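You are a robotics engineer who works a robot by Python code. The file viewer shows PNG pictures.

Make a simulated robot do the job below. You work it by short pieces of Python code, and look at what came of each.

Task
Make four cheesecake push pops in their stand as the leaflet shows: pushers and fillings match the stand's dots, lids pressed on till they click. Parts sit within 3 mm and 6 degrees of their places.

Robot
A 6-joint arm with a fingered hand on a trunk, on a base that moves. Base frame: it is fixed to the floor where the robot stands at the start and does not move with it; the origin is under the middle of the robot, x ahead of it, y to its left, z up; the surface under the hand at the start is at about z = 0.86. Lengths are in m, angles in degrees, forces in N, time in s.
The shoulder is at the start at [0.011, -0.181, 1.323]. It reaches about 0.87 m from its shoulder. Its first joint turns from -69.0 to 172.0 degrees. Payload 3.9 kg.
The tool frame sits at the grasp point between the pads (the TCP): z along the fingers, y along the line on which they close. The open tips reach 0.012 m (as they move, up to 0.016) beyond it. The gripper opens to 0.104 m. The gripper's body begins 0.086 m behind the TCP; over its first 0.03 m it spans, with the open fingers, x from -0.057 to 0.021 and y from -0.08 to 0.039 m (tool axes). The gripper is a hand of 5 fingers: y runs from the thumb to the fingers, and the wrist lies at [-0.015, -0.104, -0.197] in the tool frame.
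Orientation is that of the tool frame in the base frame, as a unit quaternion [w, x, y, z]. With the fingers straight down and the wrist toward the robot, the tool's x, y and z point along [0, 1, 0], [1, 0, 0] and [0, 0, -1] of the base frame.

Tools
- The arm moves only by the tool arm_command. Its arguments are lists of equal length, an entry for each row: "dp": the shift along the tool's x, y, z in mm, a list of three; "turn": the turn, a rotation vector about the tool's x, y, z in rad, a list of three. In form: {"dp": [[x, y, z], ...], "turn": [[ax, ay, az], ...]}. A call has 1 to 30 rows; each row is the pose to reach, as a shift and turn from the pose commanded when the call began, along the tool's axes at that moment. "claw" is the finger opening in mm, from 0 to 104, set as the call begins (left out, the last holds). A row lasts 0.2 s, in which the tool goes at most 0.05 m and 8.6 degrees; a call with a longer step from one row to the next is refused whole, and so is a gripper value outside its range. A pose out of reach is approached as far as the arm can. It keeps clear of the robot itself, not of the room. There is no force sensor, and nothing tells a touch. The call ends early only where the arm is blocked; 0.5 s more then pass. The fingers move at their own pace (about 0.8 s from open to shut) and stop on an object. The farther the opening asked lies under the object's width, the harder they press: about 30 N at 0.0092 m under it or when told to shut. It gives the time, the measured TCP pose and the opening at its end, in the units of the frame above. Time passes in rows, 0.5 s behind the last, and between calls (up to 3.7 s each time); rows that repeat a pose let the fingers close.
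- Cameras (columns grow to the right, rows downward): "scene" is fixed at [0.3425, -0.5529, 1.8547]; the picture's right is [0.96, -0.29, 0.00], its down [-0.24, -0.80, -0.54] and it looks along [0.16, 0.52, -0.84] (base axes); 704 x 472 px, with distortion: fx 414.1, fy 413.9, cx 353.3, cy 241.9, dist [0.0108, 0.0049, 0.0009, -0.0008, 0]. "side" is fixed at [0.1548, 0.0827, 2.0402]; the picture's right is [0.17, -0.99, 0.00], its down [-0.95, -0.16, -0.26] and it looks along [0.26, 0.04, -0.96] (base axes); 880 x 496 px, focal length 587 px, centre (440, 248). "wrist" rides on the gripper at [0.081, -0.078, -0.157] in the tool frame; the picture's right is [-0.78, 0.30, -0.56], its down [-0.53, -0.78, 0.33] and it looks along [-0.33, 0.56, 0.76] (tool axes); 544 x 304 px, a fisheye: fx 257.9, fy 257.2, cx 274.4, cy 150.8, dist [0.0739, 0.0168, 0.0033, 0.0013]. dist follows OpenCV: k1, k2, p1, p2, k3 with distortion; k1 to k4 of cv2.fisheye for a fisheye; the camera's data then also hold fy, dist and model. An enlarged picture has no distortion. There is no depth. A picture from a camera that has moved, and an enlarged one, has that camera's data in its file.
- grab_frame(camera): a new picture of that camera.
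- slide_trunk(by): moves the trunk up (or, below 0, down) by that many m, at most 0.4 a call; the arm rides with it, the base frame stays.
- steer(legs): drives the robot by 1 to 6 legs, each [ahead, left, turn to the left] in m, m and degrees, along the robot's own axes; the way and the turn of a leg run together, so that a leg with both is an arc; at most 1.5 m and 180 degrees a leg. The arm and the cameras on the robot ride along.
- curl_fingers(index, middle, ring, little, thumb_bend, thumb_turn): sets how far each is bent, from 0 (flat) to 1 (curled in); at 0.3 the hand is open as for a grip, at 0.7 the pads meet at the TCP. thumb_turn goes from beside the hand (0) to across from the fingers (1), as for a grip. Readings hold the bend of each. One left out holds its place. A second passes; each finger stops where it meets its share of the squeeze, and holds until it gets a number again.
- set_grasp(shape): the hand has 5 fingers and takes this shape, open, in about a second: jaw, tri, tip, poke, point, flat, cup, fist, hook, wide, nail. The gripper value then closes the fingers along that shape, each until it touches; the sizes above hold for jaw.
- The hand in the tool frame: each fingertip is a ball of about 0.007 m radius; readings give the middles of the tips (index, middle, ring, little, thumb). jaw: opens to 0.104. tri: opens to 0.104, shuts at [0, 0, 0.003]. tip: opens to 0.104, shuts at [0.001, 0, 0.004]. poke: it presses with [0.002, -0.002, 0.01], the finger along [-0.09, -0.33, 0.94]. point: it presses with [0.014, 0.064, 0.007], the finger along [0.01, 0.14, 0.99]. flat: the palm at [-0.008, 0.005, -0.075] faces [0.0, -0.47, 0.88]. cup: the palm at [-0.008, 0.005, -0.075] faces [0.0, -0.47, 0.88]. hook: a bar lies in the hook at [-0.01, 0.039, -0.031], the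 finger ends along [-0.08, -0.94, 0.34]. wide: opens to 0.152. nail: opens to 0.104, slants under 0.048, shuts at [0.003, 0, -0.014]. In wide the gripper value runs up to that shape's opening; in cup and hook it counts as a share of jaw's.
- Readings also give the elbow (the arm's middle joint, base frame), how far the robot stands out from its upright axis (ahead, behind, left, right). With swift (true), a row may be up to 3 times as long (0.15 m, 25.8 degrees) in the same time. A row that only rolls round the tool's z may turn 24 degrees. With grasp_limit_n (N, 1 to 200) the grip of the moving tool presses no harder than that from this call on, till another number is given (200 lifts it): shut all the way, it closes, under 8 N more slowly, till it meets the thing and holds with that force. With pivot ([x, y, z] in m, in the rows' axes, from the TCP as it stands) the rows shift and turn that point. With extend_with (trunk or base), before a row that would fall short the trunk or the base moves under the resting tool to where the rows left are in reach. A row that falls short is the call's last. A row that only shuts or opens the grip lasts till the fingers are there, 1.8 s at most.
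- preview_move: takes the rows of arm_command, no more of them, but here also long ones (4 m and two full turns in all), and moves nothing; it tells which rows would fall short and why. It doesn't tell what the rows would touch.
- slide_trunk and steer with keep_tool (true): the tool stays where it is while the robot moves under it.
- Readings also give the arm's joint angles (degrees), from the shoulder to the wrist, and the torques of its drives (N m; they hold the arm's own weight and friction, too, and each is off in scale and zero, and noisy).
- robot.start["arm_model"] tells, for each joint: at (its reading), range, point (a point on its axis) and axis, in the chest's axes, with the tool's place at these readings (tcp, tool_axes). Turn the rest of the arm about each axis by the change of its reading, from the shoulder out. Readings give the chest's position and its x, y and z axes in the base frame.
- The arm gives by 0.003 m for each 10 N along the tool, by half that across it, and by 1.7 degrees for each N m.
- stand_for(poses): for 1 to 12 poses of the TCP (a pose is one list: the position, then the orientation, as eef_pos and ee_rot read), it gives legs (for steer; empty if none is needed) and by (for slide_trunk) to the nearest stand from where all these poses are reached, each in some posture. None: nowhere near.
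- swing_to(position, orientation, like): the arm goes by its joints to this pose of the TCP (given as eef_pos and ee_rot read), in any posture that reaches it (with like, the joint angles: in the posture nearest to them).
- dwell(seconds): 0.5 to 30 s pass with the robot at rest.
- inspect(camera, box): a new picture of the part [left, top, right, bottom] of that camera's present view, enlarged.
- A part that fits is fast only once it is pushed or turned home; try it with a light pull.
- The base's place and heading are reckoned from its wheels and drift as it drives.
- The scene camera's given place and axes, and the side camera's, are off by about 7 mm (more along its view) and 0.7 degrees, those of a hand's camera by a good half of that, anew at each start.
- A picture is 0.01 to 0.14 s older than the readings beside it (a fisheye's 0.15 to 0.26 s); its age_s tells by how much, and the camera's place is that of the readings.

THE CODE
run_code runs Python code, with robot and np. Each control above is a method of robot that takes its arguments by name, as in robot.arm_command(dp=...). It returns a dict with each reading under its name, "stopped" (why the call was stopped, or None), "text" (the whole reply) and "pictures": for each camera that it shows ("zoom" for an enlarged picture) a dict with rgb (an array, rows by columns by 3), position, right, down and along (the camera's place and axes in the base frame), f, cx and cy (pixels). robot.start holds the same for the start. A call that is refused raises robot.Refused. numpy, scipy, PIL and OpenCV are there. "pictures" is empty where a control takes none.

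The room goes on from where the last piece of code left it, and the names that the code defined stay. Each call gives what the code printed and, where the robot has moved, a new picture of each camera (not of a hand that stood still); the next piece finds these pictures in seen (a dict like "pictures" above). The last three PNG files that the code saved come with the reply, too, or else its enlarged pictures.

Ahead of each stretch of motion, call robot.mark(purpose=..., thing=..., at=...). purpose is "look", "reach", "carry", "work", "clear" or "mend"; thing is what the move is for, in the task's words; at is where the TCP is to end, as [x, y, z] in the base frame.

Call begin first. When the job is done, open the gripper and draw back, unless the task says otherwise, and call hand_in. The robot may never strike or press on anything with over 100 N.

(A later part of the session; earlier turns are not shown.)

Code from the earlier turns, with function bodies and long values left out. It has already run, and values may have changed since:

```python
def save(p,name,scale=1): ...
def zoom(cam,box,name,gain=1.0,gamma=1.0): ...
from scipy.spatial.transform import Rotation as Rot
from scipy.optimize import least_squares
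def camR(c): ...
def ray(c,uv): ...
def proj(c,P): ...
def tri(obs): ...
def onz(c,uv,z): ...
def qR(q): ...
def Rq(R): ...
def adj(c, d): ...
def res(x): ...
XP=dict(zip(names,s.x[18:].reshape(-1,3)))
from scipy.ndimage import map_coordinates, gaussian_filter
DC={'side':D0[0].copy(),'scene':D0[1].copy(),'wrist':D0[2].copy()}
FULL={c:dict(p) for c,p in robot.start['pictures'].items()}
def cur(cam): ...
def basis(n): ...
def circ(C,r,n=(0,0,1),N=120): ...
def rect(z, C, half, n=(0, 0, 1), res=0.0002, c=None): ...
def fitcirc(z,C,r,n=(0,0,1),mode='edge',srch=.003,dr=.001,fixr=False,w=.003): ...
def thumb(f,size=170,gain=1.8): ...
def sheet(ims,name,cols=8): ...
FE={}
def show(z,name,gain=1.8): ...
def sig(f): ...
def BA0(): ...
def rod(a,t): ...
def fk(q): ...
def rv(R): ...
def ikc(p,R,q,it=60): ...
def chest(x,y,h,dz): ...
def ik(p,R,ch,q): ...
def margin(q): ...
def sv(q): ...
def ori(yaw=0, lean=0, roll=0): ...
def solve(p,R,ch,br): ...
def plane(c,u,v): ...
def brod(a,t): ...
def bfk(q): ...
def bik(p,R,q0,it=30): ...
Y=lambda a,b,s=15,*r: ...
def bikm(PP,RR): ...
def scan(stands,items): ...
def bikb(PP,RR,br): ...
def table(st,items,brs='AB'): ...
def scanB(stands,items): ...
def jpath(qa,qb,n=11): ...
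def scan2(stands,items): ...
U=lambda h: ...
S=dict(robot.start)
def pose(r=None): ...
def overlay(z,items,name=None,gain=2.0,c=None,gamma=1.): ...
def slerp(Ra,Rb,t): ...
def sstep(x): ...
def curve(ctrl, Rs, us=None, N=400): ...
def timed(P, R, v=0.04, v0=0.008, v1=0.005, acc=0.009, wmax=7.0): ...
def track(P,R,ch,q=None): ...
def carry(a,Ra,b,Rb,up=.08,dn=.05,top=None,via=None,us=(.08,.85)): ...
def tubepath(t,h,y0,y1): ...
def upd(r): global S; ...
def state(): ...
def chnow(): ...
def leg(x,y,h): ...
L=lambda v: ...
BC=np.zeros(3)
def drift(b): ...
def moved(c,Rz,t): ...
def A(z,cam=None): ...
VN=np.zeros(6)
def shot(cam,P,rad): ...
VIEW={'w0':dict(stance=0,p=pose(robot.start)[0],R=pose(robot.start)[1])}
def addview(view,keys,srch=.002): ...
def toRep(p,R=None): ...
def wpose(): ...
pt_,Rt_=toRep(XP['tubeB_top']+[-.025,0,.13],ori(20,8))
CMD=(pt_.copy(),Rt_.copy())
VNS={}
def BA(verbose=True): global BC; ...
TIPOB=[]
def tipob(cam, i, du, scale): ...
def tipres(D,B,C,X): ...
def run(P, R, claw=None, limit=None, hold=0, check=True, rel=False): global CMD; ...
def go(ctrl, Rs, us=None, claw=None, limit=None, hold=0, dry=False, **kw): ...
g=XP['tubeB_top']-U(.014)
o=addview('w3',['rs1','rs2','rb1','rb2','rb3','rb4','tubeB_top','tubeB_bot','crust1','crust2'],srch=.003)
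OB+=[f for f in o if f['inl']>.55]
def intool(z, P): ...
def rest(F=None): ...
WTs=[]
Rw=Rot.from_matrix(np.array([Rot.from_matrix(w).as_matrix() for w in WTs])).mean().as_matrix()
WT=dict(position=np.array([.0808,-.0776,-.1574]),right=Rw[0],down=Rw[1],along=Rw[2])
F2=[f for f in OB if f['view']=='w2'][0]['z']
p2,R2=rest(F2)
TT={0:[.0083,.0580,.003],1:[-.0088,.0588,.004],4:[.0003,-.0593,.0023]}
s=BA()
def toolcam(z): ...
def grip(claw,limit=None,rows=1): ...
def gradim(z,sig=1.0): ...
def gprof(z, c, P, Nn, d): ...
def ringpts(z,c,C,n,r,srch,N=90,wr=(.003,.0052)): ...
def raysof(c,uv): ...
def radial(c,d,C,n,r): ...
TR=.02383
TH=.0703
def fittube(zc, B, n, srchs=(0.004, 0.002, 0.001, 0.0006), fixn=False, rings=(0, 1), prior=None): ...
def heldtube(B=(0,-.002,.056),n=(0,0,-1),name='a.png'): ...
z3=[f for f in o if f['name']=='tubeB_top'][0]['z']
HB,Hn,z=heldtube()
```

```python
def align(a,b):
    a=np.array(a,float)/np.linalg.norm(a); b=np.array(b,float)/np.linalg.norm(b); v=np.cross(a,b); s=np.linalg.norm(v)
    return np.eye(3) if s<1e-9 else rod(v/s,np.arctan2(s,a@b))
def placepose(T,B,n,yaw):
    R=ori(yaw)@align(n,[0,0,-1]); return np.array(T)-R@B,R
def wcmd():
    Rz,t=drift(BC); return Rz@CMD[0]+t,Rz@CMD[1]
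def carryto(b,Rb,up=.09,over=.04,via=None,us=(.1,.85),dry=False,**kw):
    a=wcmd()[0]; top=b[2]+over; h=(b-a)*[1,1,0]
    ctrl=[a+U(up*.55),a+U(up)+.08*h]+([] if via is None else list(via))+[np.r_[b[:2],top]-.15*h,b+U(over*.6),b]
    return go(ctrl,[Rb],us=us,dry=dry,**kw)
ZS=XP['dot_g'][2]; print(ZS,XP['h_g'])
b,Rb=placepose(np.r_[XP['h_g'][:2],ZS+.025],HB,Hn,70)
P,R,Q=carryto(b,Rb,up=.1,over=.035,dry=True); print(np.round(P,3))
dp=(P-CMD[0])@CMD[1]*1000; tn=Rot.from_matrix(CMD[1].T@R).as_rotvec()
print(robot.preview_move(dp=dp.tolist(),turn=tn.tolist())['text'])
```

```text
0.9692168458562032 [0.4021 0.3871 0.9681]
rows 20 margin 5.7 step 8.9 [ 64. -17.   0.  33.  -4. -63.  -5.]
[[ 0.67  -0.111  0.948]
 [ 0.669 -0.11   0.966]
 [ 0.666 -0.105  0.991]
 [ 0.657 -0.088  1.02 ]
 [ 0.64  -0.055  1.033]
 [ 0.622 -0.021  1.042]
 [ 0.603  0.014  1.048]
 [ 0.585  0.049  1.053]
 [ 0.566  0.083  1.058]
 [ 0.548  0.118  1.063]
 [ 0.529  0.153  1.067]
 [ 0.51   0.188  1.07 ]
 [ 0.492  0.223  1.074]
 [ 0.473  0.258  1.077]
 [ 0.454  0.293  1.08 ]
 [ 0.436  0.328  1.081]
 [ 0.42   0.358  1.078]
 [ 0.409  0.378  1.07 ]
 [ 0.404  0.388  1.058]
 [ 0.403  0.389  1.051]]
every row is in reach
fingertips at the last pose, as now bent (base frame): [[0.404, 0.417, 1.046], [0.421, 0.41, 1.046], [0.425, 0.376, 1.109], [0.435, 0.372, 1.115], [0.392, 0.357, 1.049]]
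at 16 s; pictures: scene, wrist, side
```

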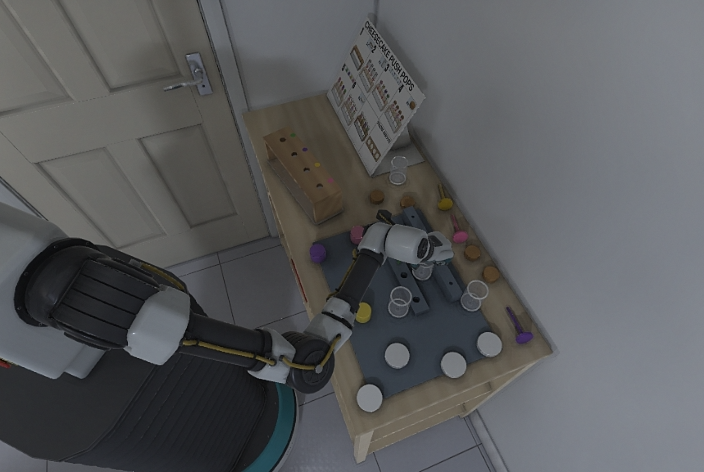

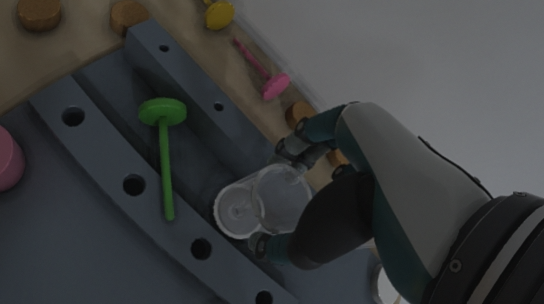

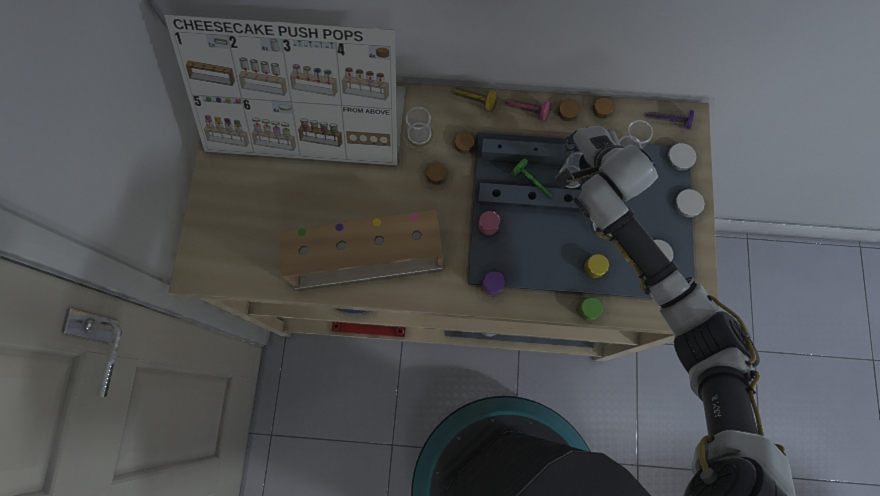

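```python
robot.mark(purpose='carry',thing='first tube to the green dot',at=L(b-U(.024)))
carryto(b,Rb,up=.1,over=.035)
HB,Hn,z=heldtube(HB,Hn)
o=addview('w4',['dot_g','dot_v','dot_y','dot_p','h_g','h_v','h_y','h_p'],srch=.003)
for f in o: print(f['name'],1000*(f['C']-XP[f['name']]),round(f['inl'],2))
sheet([thumb(f,gain=2.) for f in o],'b.png')
```

```text
rows 20 margin 5.7 step 8.9
off mm [1.2045 1.4047 1.3999] deg [0.3043 0.0105 0.0209]
t 20.8 pos [0.4044 0.3908 1.0524] z [-0.017  -0.0274 -0.9995] yaw 70.0 open 0.0425 q [64.3, -17.1, 0.0, 33.5, -4.0, -63.6, -5.2] base [-0.0555, -0.1441, 51.0]
held: lower ring [ 2.5704 -0.3696 56.9852] tilt deg [-1.3031 -1.761 ] inliers [0.67, 0.59]
dot_g [-0.4239  3.0253  0.    ] 0.46
dot_v [-0.2823  3.0297  0.    ] 1.0
h_g [-0.3169  3.027   0.    ] 0.68
h_v [-0.3624  3.0538  0.    ] 0.81
at 21 s; pictures: scene, wrist, side, a.png, b.png
```

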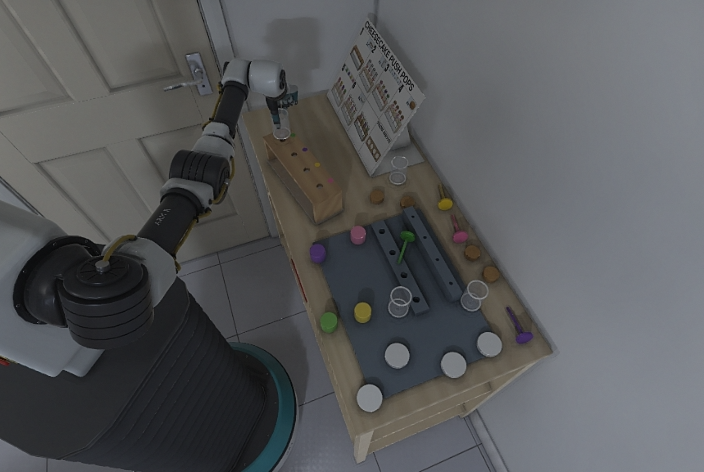

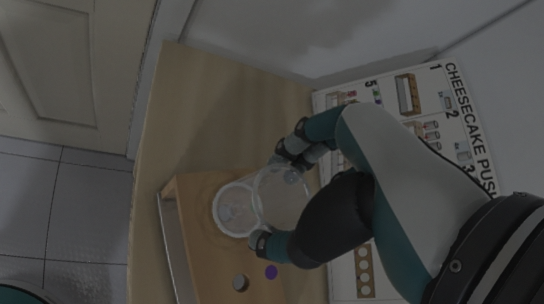

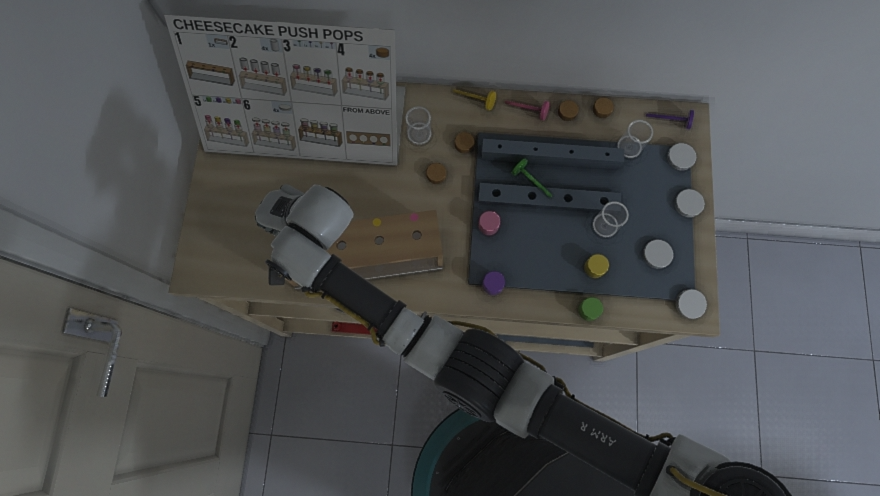

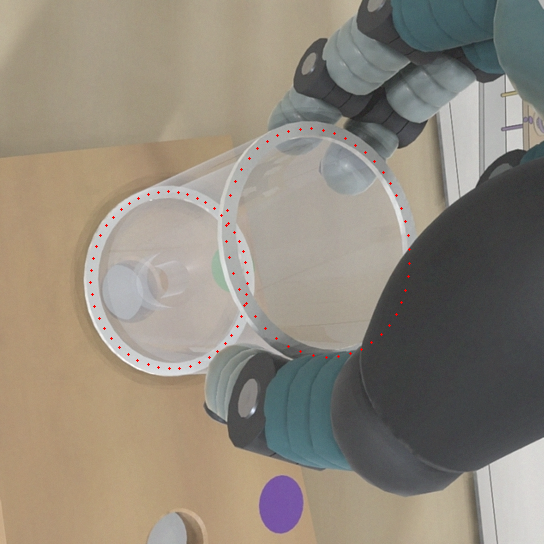

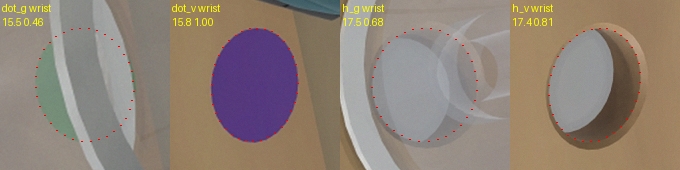

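```python
OB+=[f for f in o if f['inl']>.4]
s=BA()
def camnow(z,vn):
    z=dict(z); z['vn']=vn; z.pop('bc',None); return A(z)
cw=camnow(z,VNS['w4']); ct=toolcam(z)
def t2w(cw):
    ct=adj(WT,DC['wrist']); R=camR(cw).T@camR(ct); return cw['position']-R@ct['position'],R
pw,Rw_=t2w(cw); print('tool in map',pw,'cmd',wcmd()[0])
Bw,nw=pw+Rw_@HB,Rw_@Hn; print('wrist only',Bw,np.degrees(nw[:2]),'hole',XP['h_g'])
zs=shot('scene',Bw+U(.03),.075)
B2,n2,inl=fittube([(zs,A(zs))],Bw,nw,srchs=(.002,.001,.0006),prior=(Bw,.3)); print('scene',B2,np.degrees(n2[:2]),inl)
B3,n3,inl=fittube([(zs,A(zs)),(z,cw)],Bw,nw,srchs=(.002,.001,.0006)); print('both',B3,np.degrees(n3[:2]),inl)
overlay(zs,[('circ',Bw,TR,nw),('circ',Bw+nw*TH,TR,nw),('circ',Bw-nw*.014,.0079,nw)],'a.png',gain=2.2)
zz=shot('wrist',Bw-U(.015),.022); overlay(zz,[('circ',Bw-nw*.014,.0079,nw)],'b.png',gain=2.2,c=camnow(zz,VNS['w4']));
```

```text
rms 0.48199342334719325
cams [[ -2.6452  -4.4051   1.1962   1.0779   0.2393   5.2733]
 [  4.3189   1.081  -12.9101 -11.4158  -2.8726 -10.8437]
 [ -2.2851  -0.7847  -0.6259   0.6769  -4.9453  -1.5156]]
sd wrist [0.5739 0.5867 1.2852 1.454  1.3653 1.2871]
drift [[-0.0245  0.0018 -0.024 ]
 [ 1.8321  0.3693  0.8197]]
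view noise [[ 0.1196 -0.0353 -0.2492  0.0278 -0.6181  0.4731]
 [-0.0558 -0.4834 -0.1598  1.9905  0.7897  0.2477]
 [ 0.21    0.3178 -0.0718 -1.2605 -0.2522 -1.8062]
 [-0.2269 -0.7326  0.906   1.4211 -0.2253  0.375 ]
 [ 0.0558  0.4991 -0.1232 -1.2161  0.1695  0.1868]]
tool in map [0.4077 0.3909 1.0522] cmd [0.4047 0.3897 1.051 ]
wrist only [0.4042 0.3898 0.9953] [ 1.5616 -0.4791] hole [0.4022 0.3895 0.9679]
scene [0.4035 0.3862 0.9984] [ 1.7235 -0.5068] [0.79, 0.49]
both [0.4037 0.3897 0.9953] [ 1.7952 -0.4373] [0.59, 0.46, 0.66, 0.52]
at 21 s; pictures: a.png, b.png
```

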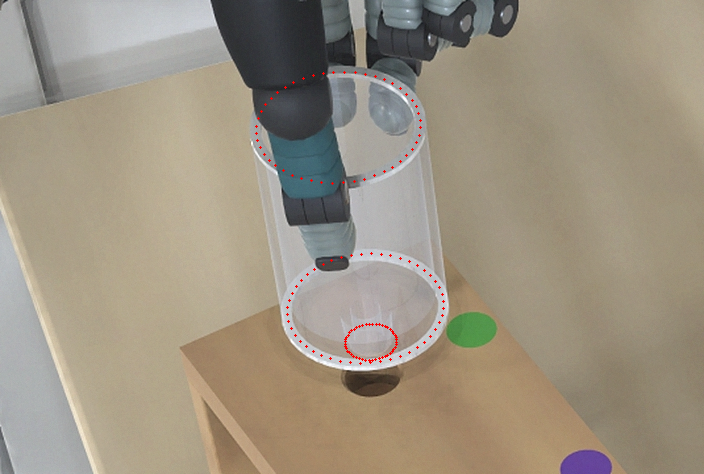

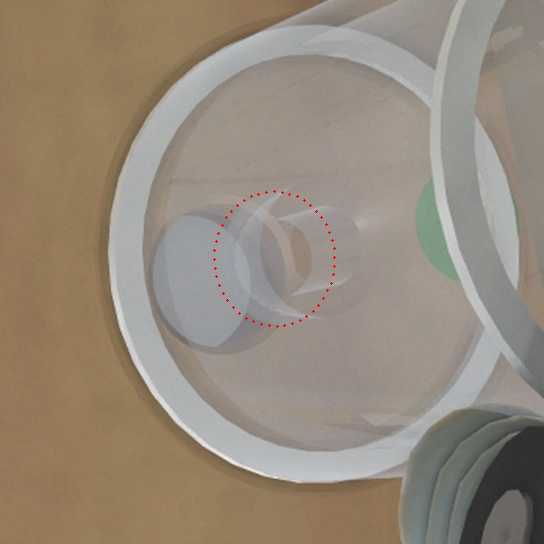

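```python
def relgo(Bw,nw,targets,us=(0,.4),n1=(0,0,1),dry=False,**kw):
    # move so that the held point Bw goes through the targets and its axis nw comes to n1
    p0,R0=wcmd(); Rc=align(nw,n1); off=Rc@(p0-Bw)
    P,R=timed(*curve([Bw]+list(targets),[np.eye(3),Rc],us),**{k:kw.pop(k) for k in ('v','v0','v1','acc') if k in kw})
    Pt=P+R@(p0-Bw); Rt=R@R0; Rz,t=drift(BC)
    if dry: return P,R
    run((Pt-t)@Rz,Rz.T@Rt,**kw)
ZS=XP['dot_g'][2]; h=np.r_[XP['h_g'][:2],ZS]; print(h)
relgo(B3,n3,[h+U(.022),h+U(.020),h+U(.012),h+U(.002)],us=(0,.3),v=.005,v0=.004,v1=.003,acc=.002)
def locate(keys,srch=.003,view=None,sheetname=None):
    # the wrist camera's true pose, from landmarks
    global VN
    VN=np.zeros(6); view=view or 'w%d'%len(VIEW); o=[f for f in addview(view,keys,srch) if f['inl']>.42]
    def f(x):
        r=[]
        for q in o:
            c=camnow(q['z'],x); P=XP[q['name']]; D=np.linalg.norm(P-c['position'])
            r+=list((proj(c,P)-q['uv'])/c['f']*D/(sig(q)*1.2/max(q['inl'],.3)))
        return np.r_[r,x/[.0012,.0012,.0012,.0015,.0015,.0015]]
    s=least_squares(f,np.zeros(6),loss='soft_l1',x_scale=.001); VN=s.x.copy()
    print('located by',[(q['name'],round(q['inl'],2)) for q in o],'shift',np.round(VN*1000,1),'res',np.round(np.abs(s.fun[:-6]).max(),1) if o else None)
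    if sheetname and o: sheet([thumb(f,gain=2.) for f in o],sheetname)
    return camnow(FULL['wrist']|{'cam':'wrist'},VN),o
HB,Hn,z=heldtube(HB,Hn)
cw,o=locate(['dot_v','h_v','h_g'],.004); pw,Rw_=t2w(cw); Bw,nw=pw+Rw_@HB,Rw_@Hn
zs=shot('scene',Bw+U(.03),.075)
B3,n3,inl=fittube([(zs,A(zs)),(z,camnow(z,VN))],Bw,nw,srchs=(.002,.001,.0006)); print('both',(B3-h)*1000,np.degrees(n3[:2]),inl)
overlay(zs,[],'b.png',gain=2.2);
```

```text
[0.4022 0.3895 0.969 ]
rows 6 margin 5.0 step 1.7
off mm [ 0.2938 -1.0763  0.508 ] deg [ 0.1764 -0.0693  0.1722]
t 23.1 pos [0.4003 0.3885 1.0272] z [ 0.0158 -0.0373 -0.9992] yaw 70.1 open 0.0425 q [61.8, -18.0, 0.0, 33.1, -7.3, -60.6, -4.8] base [-0.0555, -0.1441, 51.0]
held: lower ring [ 2.6884 -0.3821 56.325 ] tilt deg [-0.784 -2.266] inliers [0.76, 0.69]
located by [('dot_v', 1.0), ('h_v', 0.84), ('h_g', 0.86)] shift [-0.1 -0.2  0.6  0.1 -0.1  0.1] res 0.3
both [-0.6792 -1.2587  2.3122] [-0.9297 -0.2726] [0.58, 0.33, 0.72, 0.69]
at 23 s; pictures: scene, wrist, side, a.png, b.png
```

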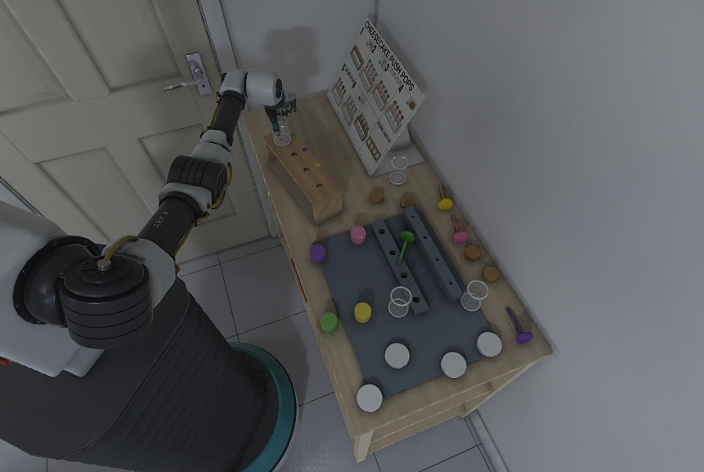

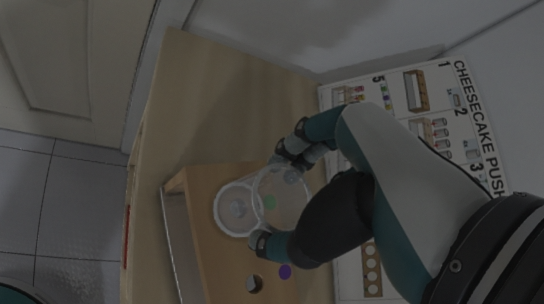

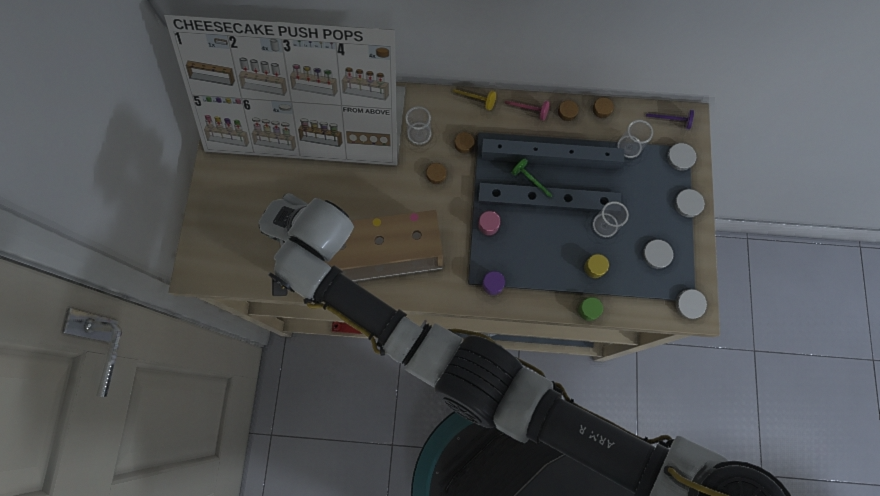

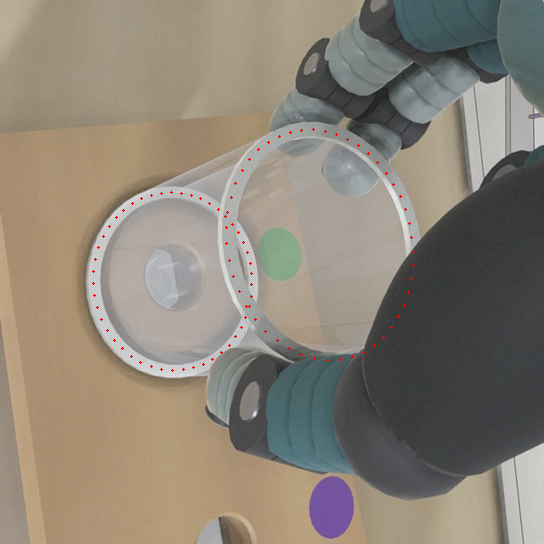

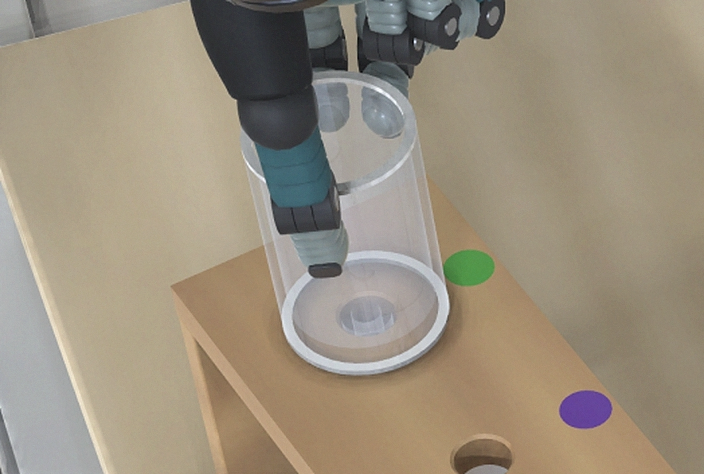

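```python
def reachto(g,Rg,up=.05,over=.07,via=None,us=(.12,.8),dry=False,**kw):
    a=wcmd()[0]; h=(g-a)*[1,1,0]
    ctrl=[a+U(up*.7),a+U(up)+.07*h]+([] if via is None else list(via))+[g+U(over)-.1*h,g+U(over*.6),g]
    return go(ctrl,[Rg],us=us,dry=dry,**kw)
def grasppose(C,yaw,depth,off=(0,-.002)):
    R=ori(yaw); return np.array(C)-U(depth)-R@np.array([off[0],off[1],0]),R
robot.mark(purpose='clear',thing='first tube',at=L(wcmd()[0]+U(.05)))
grip(72)
g,Rg=grasppose(XP['tubeC_top'],0,.014)
P,R,Q=reachto(g,Rg,up=.06,over=.08,dry=True); print(np.round(P[:6],3))
robot.mark(purpose='reach',thing='second tube',at=L(g))
reachto(g,Rg,up=.06,over=.08,claw=76)
def tubeinstand(k,cams=('side','scene'),name='b.png'):
    h=np.r_[XP['h_'+k][:2],XP['dot_g'][2]]; zs=[shot(c,h+U(.037),.07) for c in cams]
    B,n,inl=fittube([(q,A(q)) for q in zs],h+U(.002),[0,0,1],srchs=(.003,.0015,.001,.0006)); print('tube',k,'off mm',(B-h)*1000,'tilt',np.degrees(n[:2]),inl)
    return B,n,zs
B,n,zs=tubeinstand('g'); TB={'g':(B,n)}
overlay(zs[0],[('circ',B,TR,n),('circ',B+n*TH,TR,n)],'b.png')
HB,Hn,z=heldtube((0,-.002,.056),(0,0,-1))
```

```text
t 24.5 pos [0.3993 0.3885 1.0262] z [ 0.0154 -0.0393 -0.9991] yaw 69.9 open 0.0742 q [61.7, -18.0, 0.0, 33.2, -7.4, -60.7, -4.8] base [-0.0555, -0.1441, 51.0]
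[[0.0093, 0.0434, 0.0045], [-0.0083, 0.0428, 0.0035], [-0.0246, -0.0065, -0.0562], [-0.0362, -0.008, -0.0622], [-0.0006, -0.0447, 0.0033]] [0.42, 0.42, 0.96, 0.96, 0.41, 0.99]
rows 24 margin 5.1 step 9.5 [ 23.  46.   0.  56.  22. -55.  34.]
[[0.4   0.389 1.035]
 [0.402 0.387 1.052]
 [0.409 0.375 1.073]
 [0.425 0.346 1.08 ]
 [0.445 0.312 1.078]
 [0.465 0.278 1.075]]
rows 24 margin 5.1 step 9.5
off mm [-0.0401  1.2939  0.1682] deg [0.1621 0.162  0.047 ]
t 30.2 pos [ 0.76   -0.2258  0.94  ] z [-0.0028  0.0028 -1.    ] yaw 0.0 open 0.078 q [21.7, 46.1, 0.0, 58.2, 21.8, -56.6, 34.9] base [-0.0555, -0.1441, 51.0]
tube g off mm [-1.1817 -1.122   1.513 ] tilt [-0.0809 -0.0293] [0.88, 0.93, 0.92, 0.46]
held: lower ring [-0.5252 -2.461  55.5358] tilt deg [ 0.109  -0.1725] inliers [0.72, 0.56]
at 30 s; pictures: scene, wrist, side, b.png, a.png
```

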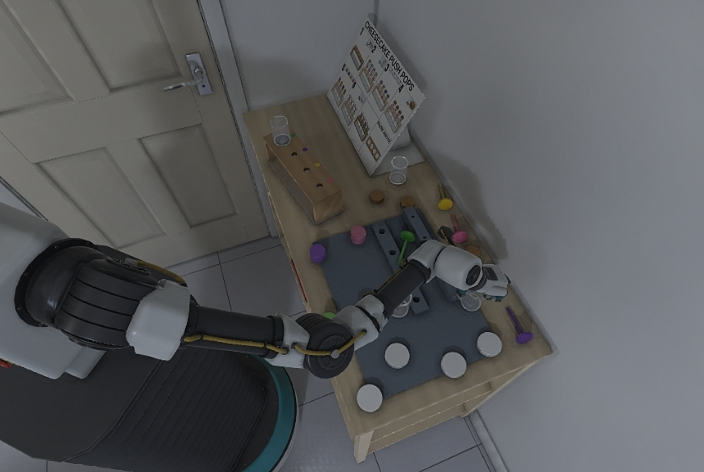

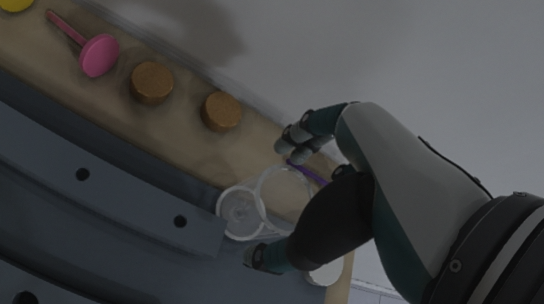

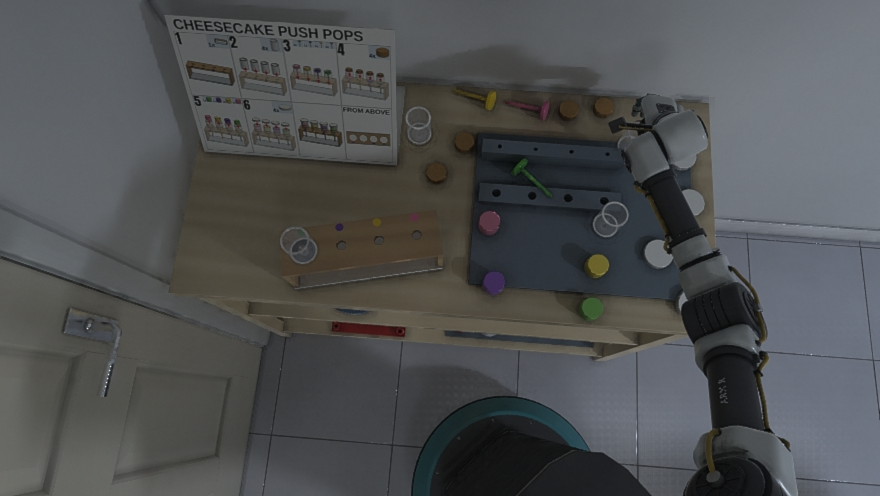

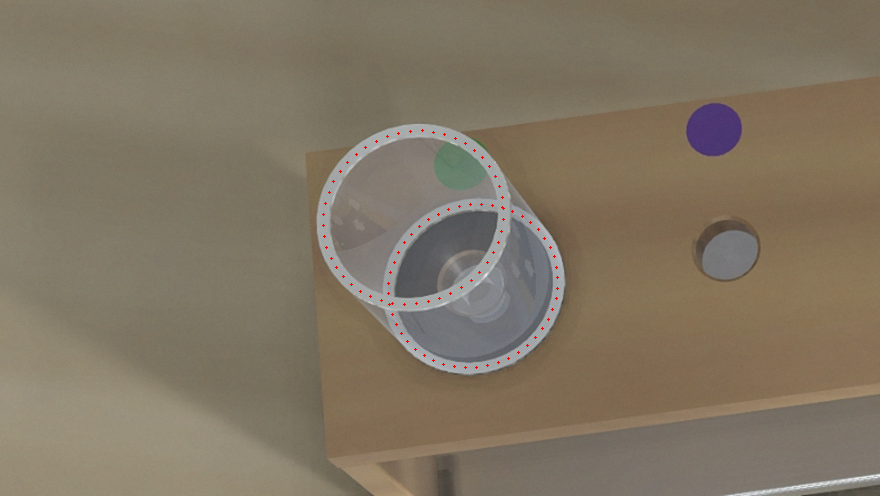

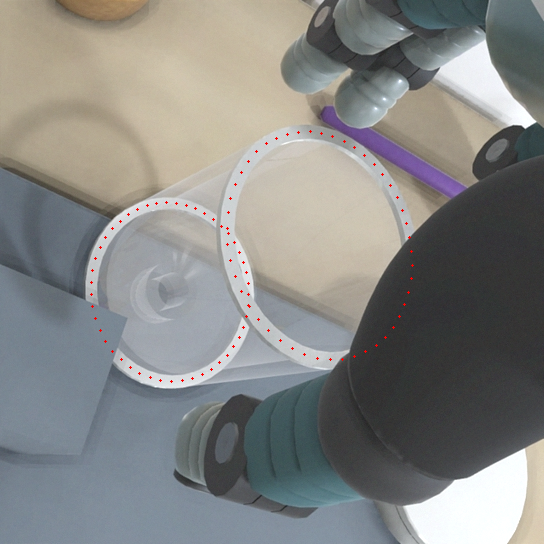

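```python
VN=np.zeros(6)
o=addview('w%d'%len(VIEW),['rs2','rs4','rb3','crust3','crust4'],srch=.003); print([(f['name'],round(f['inl'],2)) for f in o])
OB+=[f for f in o if f['inl']>.6]; s=BA(False)
grip(0,7)
HB,Hn,z=heldtube(HB,Hn)
ZS=XP['dot_g'][2]
b,Rb=placepose(np.r_[XP['h_v'][:2],ZS+.025],HB,Hn,62)
robot.mark(purpose='carry',thing='second tube to the violet dot',at=L(b-U(.023)))
carryto(b,Rb,up=.1,over=.035)
def overhole(k,keys):
    global HB,Hn
    h=np.r_[XP['h_'+k][:2],XP['dot_g'][2]]
    HB,Hn,z=heldtube(HB,Hn)
    cw,o=locate(keys,.004); pw,Rw_=t2w(cw); Bw,nw=pw+Rw_@HB,Rw_@Hn; print('wrist',(Bw-h)*1000,np.degrees(nw[:2]))
    zs=shot('scene',Bw+U(.03),.075)
    B3,n3,inl=fittube([(zs,A(zs)),(z,camnow(z,VN))],Bw,nw,srchs=(.002,.001,.0006)); print('both',(B3-h)*1000,np.degrees(n3[:2]),inl)
    overlay(zs,[('circ',B3,TR,n3),('circ',B3+n3*TH,TR,n3)],'b.png',gain=2.2); return h,B3,n3,o
h,B3,n3,o=overhole('v',['dot_g','dot_y','h_y','h_v'])
```

```text
[('rs2', 0.62), ('rs4', 1.0), ('rb3', 0.95), ('crust3', 0.87), ('crust4', 0.86)]
t 32.2 pos [ 0.7598 -0.2254  0.9398] z [-0.0028  0.0028 -1.    ] yaw 0.0 open 0.0433 q [21.7, 46.0, 0.0, 58.2, 21.8, -56.6, 34.9] base [-0.0555, -0.1441, 51.0]
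[[0.0088, 0.0246, 0.0039], [-0.0088, 0.0268, 0.0038], [-0.0247, -0.0067, -0.0581], [-0.0362, -0.0076, -0.0634], [-0.0003, -0.0333, 0.003]] [0.56, 0.55, 0.97, 0.98, 0.52, 1.0]
held: lower ring [-0.402 -3.453 55.579] tilt deg [-1.0531  0.086 ] inliers [0.63, 0.54]
rows 22 margin 6.7 step 6.6
off mm [-0.0121 -0.2895  0.2414] deg [-0.0542  0.0259  0.1729]
t 37.0 pos [0.4226 0.3237 1.0496] z [ 0.0165 -0.0082 -0.9998] yaw 62.1 open 0.0418 q [48.2, -16.3, 0.0, 63.4, -10.5, -75.1, -3.8] base [-0.0555, -0.1441, 51.0]
held: lower ring [ 1.0765 -2.9596 56.4879] tilt deg [-2.78    0.1547] inliers [0.68, 0.58]
located by [('dot_g', 0.64), ('dot_y', 0.82), ('h_y', 0.82), ('h_v', 0.55)] shift [ 1.7  0.3 -2.6 -0.3  0.3 -0.3] res 0.4
wrist [ 0.5082  0.5169 28.14  ] [ 1.3423 -0.6342]
both [ 0.5037  0.4756 28.1789] [ 1.3282 -0.5926] [0.18, 0.24, 0.69, 0.61]
at 37 s; pictures: scene, wrist, side, a.png, b.png
```

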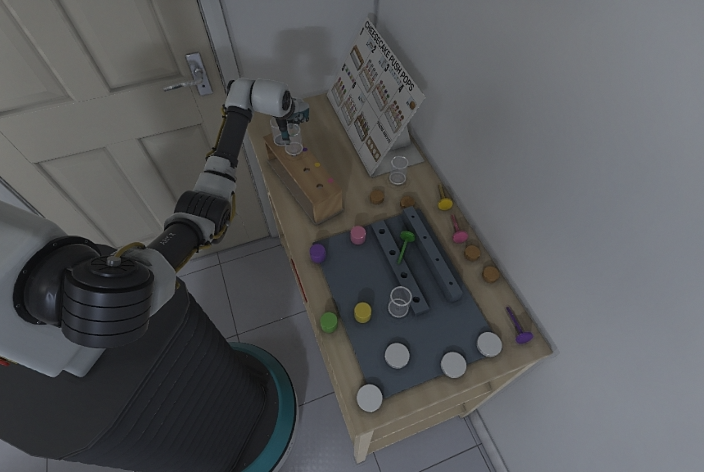

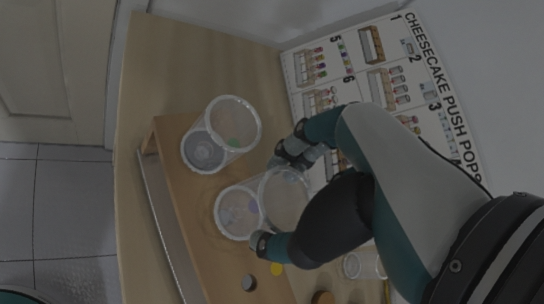

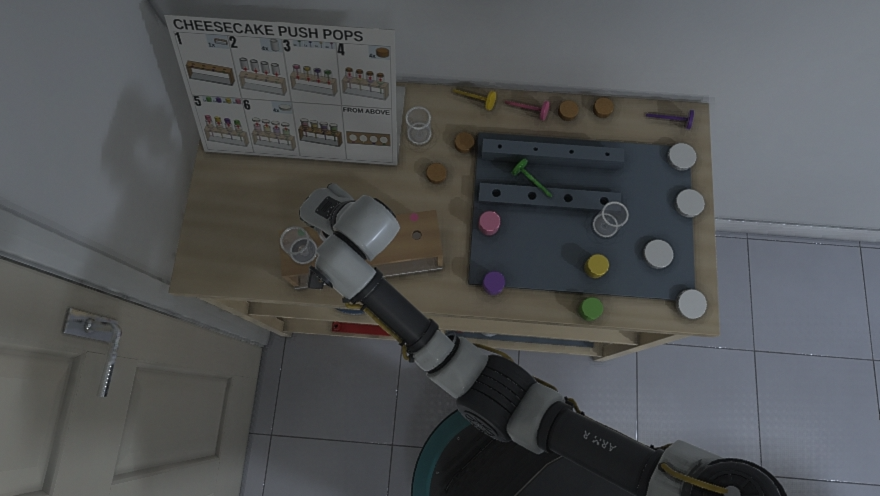

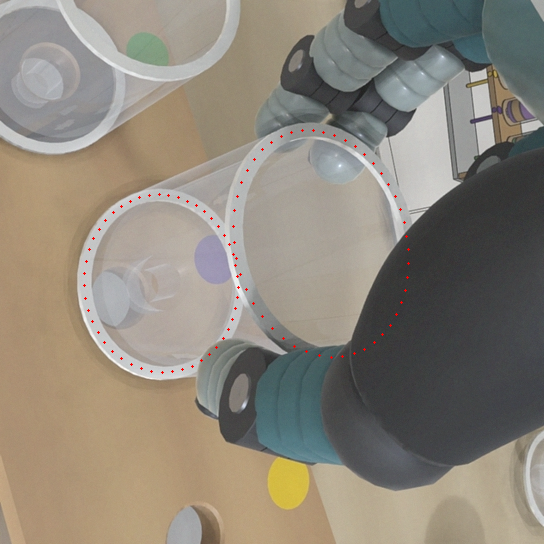

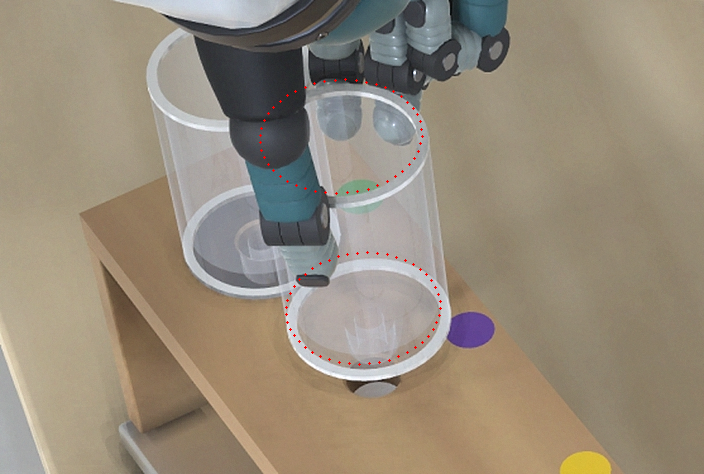

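```python
def standcheck(pairs):
    o=[]
    for cam,k in pairs:
        z=shot(cam,XP[k],.025); f=fitcirc(z,XP[k],FE[k][0],srch=.004,dr=.0004); f['name']=k; o.append(f); print(cam,k,np.round(1000*(f['C']-XP[k]),2),round(f['inl'],2))
    return o
oo=standcheck([('scene','dot_v'),('scene','dot_y'),('scene','dot_p'),('scene','h_p'),('side','dot_p')])
print(DC,BC)
for f in o: print(f['name'],1000*(f['C']-XP[f['name']]),f['r']*2000)
sheet([thumb(f) for f in o+oo],'a.png')
```

```text
scene dot_v [-0.   -0.01  0.  ] 0.83
scene dot_y [0.01 0.03 0.  ] 1.0
scene dot_p [0.02 0.05 0.  ] 1.0
scene h_p [0.02 0.06 0.  ] 0.93
side dot_p [-0.01 -0.    0.  ] 1.0
{'side': array([-0.0023, -0.0042,  0.0017,  0.0012,  0.0001,  0.0049]), 'scene': array([ 0.0045,  0.0014, -0.0125, -0.0113, -0.0029, -0.0112]), 'wrist': array([-0.0022, -0.0007, -0.0002,  0.0008, -0.0051, -0.0019])} [0.0017 0.0001 0.0009]
dot_g [-1.4825  0.045   0.    ] 15.805737937646766
dot_y [-2.0607  1.7536  0.    ] 15.668954849970294
h_y [-1.7277  1.8675  0.    ] 17.28563472420493
h_v [-1.3581  0.9575  0.    ] 17.246922922401684
at 37 s; pictures: a.png
```

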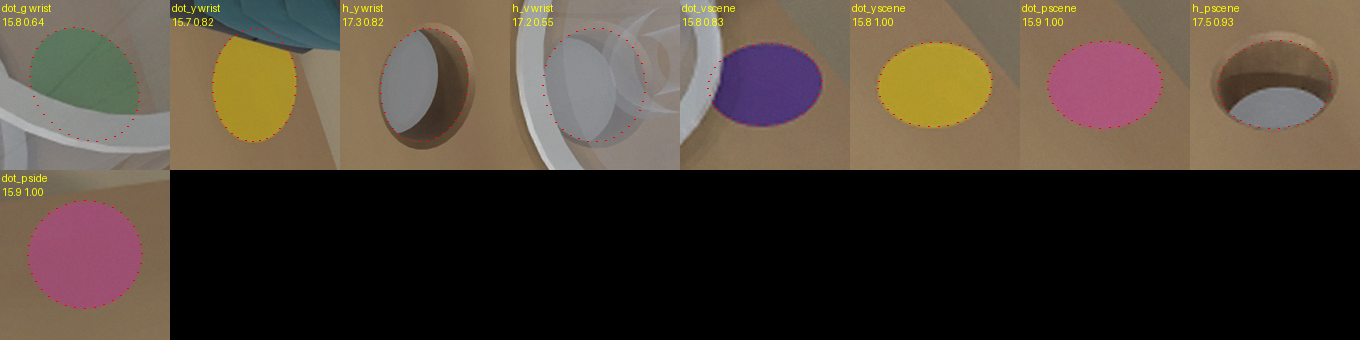

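```python
print([f['z']['age_s'] for f in o], o[0]['z']['position'])
h,B3,n3,o=overhole('v',['dot_g','dot_y','h_y','h_v'])
print([f['z']['age_s'] for f in o], o[0]['z']['position'])
for f in o: print(f['name'],1000*(f['C']-XP[f['name']]),f['r']*2000)
```

```text
[0.227, 0.227, 0.227, 0.227] [0.3131 0.2951 1.206 ]
held: lower ring [ 1.0334 -2.8948 56.6586] tilt deg [-2.7727  0.1887] inliers [0.68, 0.59]
located by [('dot_g', 0.64), ('dot_y', 0.82), ('h_y', 0.83), ('h_v', 0.57)] shift [ 1.7  0.3 -2.6 -0.2  0.3 -0.3] res 0.4
wrist [ 0.5884  0.5541 27.9592] [ 1.3518 -0.6008]
both [ 1.7281  0.796  24.5052] [ 1.9124 -0.2595] [0.59, 0.32, 0.46, 0.39]
[0.227, 0.227, 0.227, 0.227] [0.3131 0.2951 1.206 ]
dot_g [-1.4817  0.0452  0.    ] 15.808413892087598
dot_y [-2.0629  1.7484  0.    ] 15.662284873741426
h_y [-1.7267  1.8619  0.    ] 17.288343587057614
h_v [-1.3695  0.9781  0.    ] 17.257299255654893
at 37 s; pictures: a.png, b.png
```

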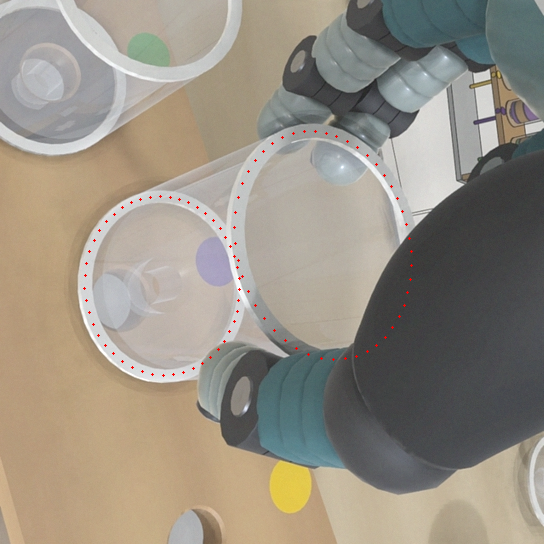

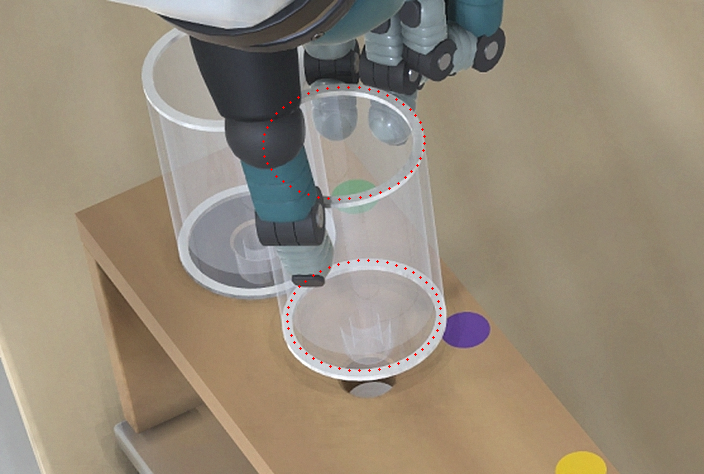

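```python
_timed=timed
def timed(P,R,soft=True,**kw):
    p,r=_timed(P,R,**kw)
    if soft:
        a,Ra=(p[-2],r[-2]) if len(p)>1 else (P[0],R[0]); d=max(np.linalg.norm(p[-1]-a),np.linalg.norm(rv(Ra.T@r[-1]))*.2)
        if d>.0007:
            f=1-.0004/d; p=np.r_[p[:-1],[a+(p[-1]-a)*f],p[-1:]]; r=np.r_[r[:-1],[slerp(Ra,r[-1],f)],r[-1:]]
    return p,r
import re,inspect as _insp
STALE={'w3','w4'}|{f['view'] for f in OB if f['view'] not in('side','scene','w0','w1','w2')}; print(STALE)
Bq=h+np.array([1.6,.6,24.3])/1000; nq=np.array([np.radians(1.5),np.radians(-.5),1]); nq/=np.linalg.norm(nq)
relgo(Bq,nq,[h+U(.021),h+U(.019),h+U(.012),h+U(.0017)],us=(0,.25),v=.005,v0=.004,v1=.003,acc=.002)
h,B3,n3,o=overhole('v',['dot_g','dot_y','h_y','h_v','dot_v'])
```

```text
{'w3', 'w4', 'w6'}
rows 7 margin 6.1 step 1.2
off mm [ 0.2597 -0.0828  1.4227] deg [ 0.0282 -0.1433  0.1488]
t 38.8 pos [0.4198 0.3238 1.0281] z [ 0.0456 -0.0155 -0.9988] yaw 62.1 open 0.0418 q [46.1, -17.1, 0.0, 62.4, -12.9, -71.8, -3.9] base [-0.0555, -0.1441, 51.0]
held: lower ring [-0.8534 -3.0752 56.8652] tilt deg [-0.8945  0.4044] inliers [0.64, 0.64]
located by [('dot_g', 0.67), ('dot_y', 0.68), ('h_y', 0.86), ('h_v', 0.83), ('dot_v', 0.82)] shift [-0.8 -1.4  0.6  0.4 -0.3 -0.2] res 0.2
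wrist [-0.0726 -0.4354  3.1448] [-1.6397  0.9269]
both [ 0.1769 -0.0875  2.1884] [-1.3874  0.7061] [0.49, 0.47, 0.47, 0.5]
at 39 s; pictures: scene, wrist, side, a.png, b.png
```

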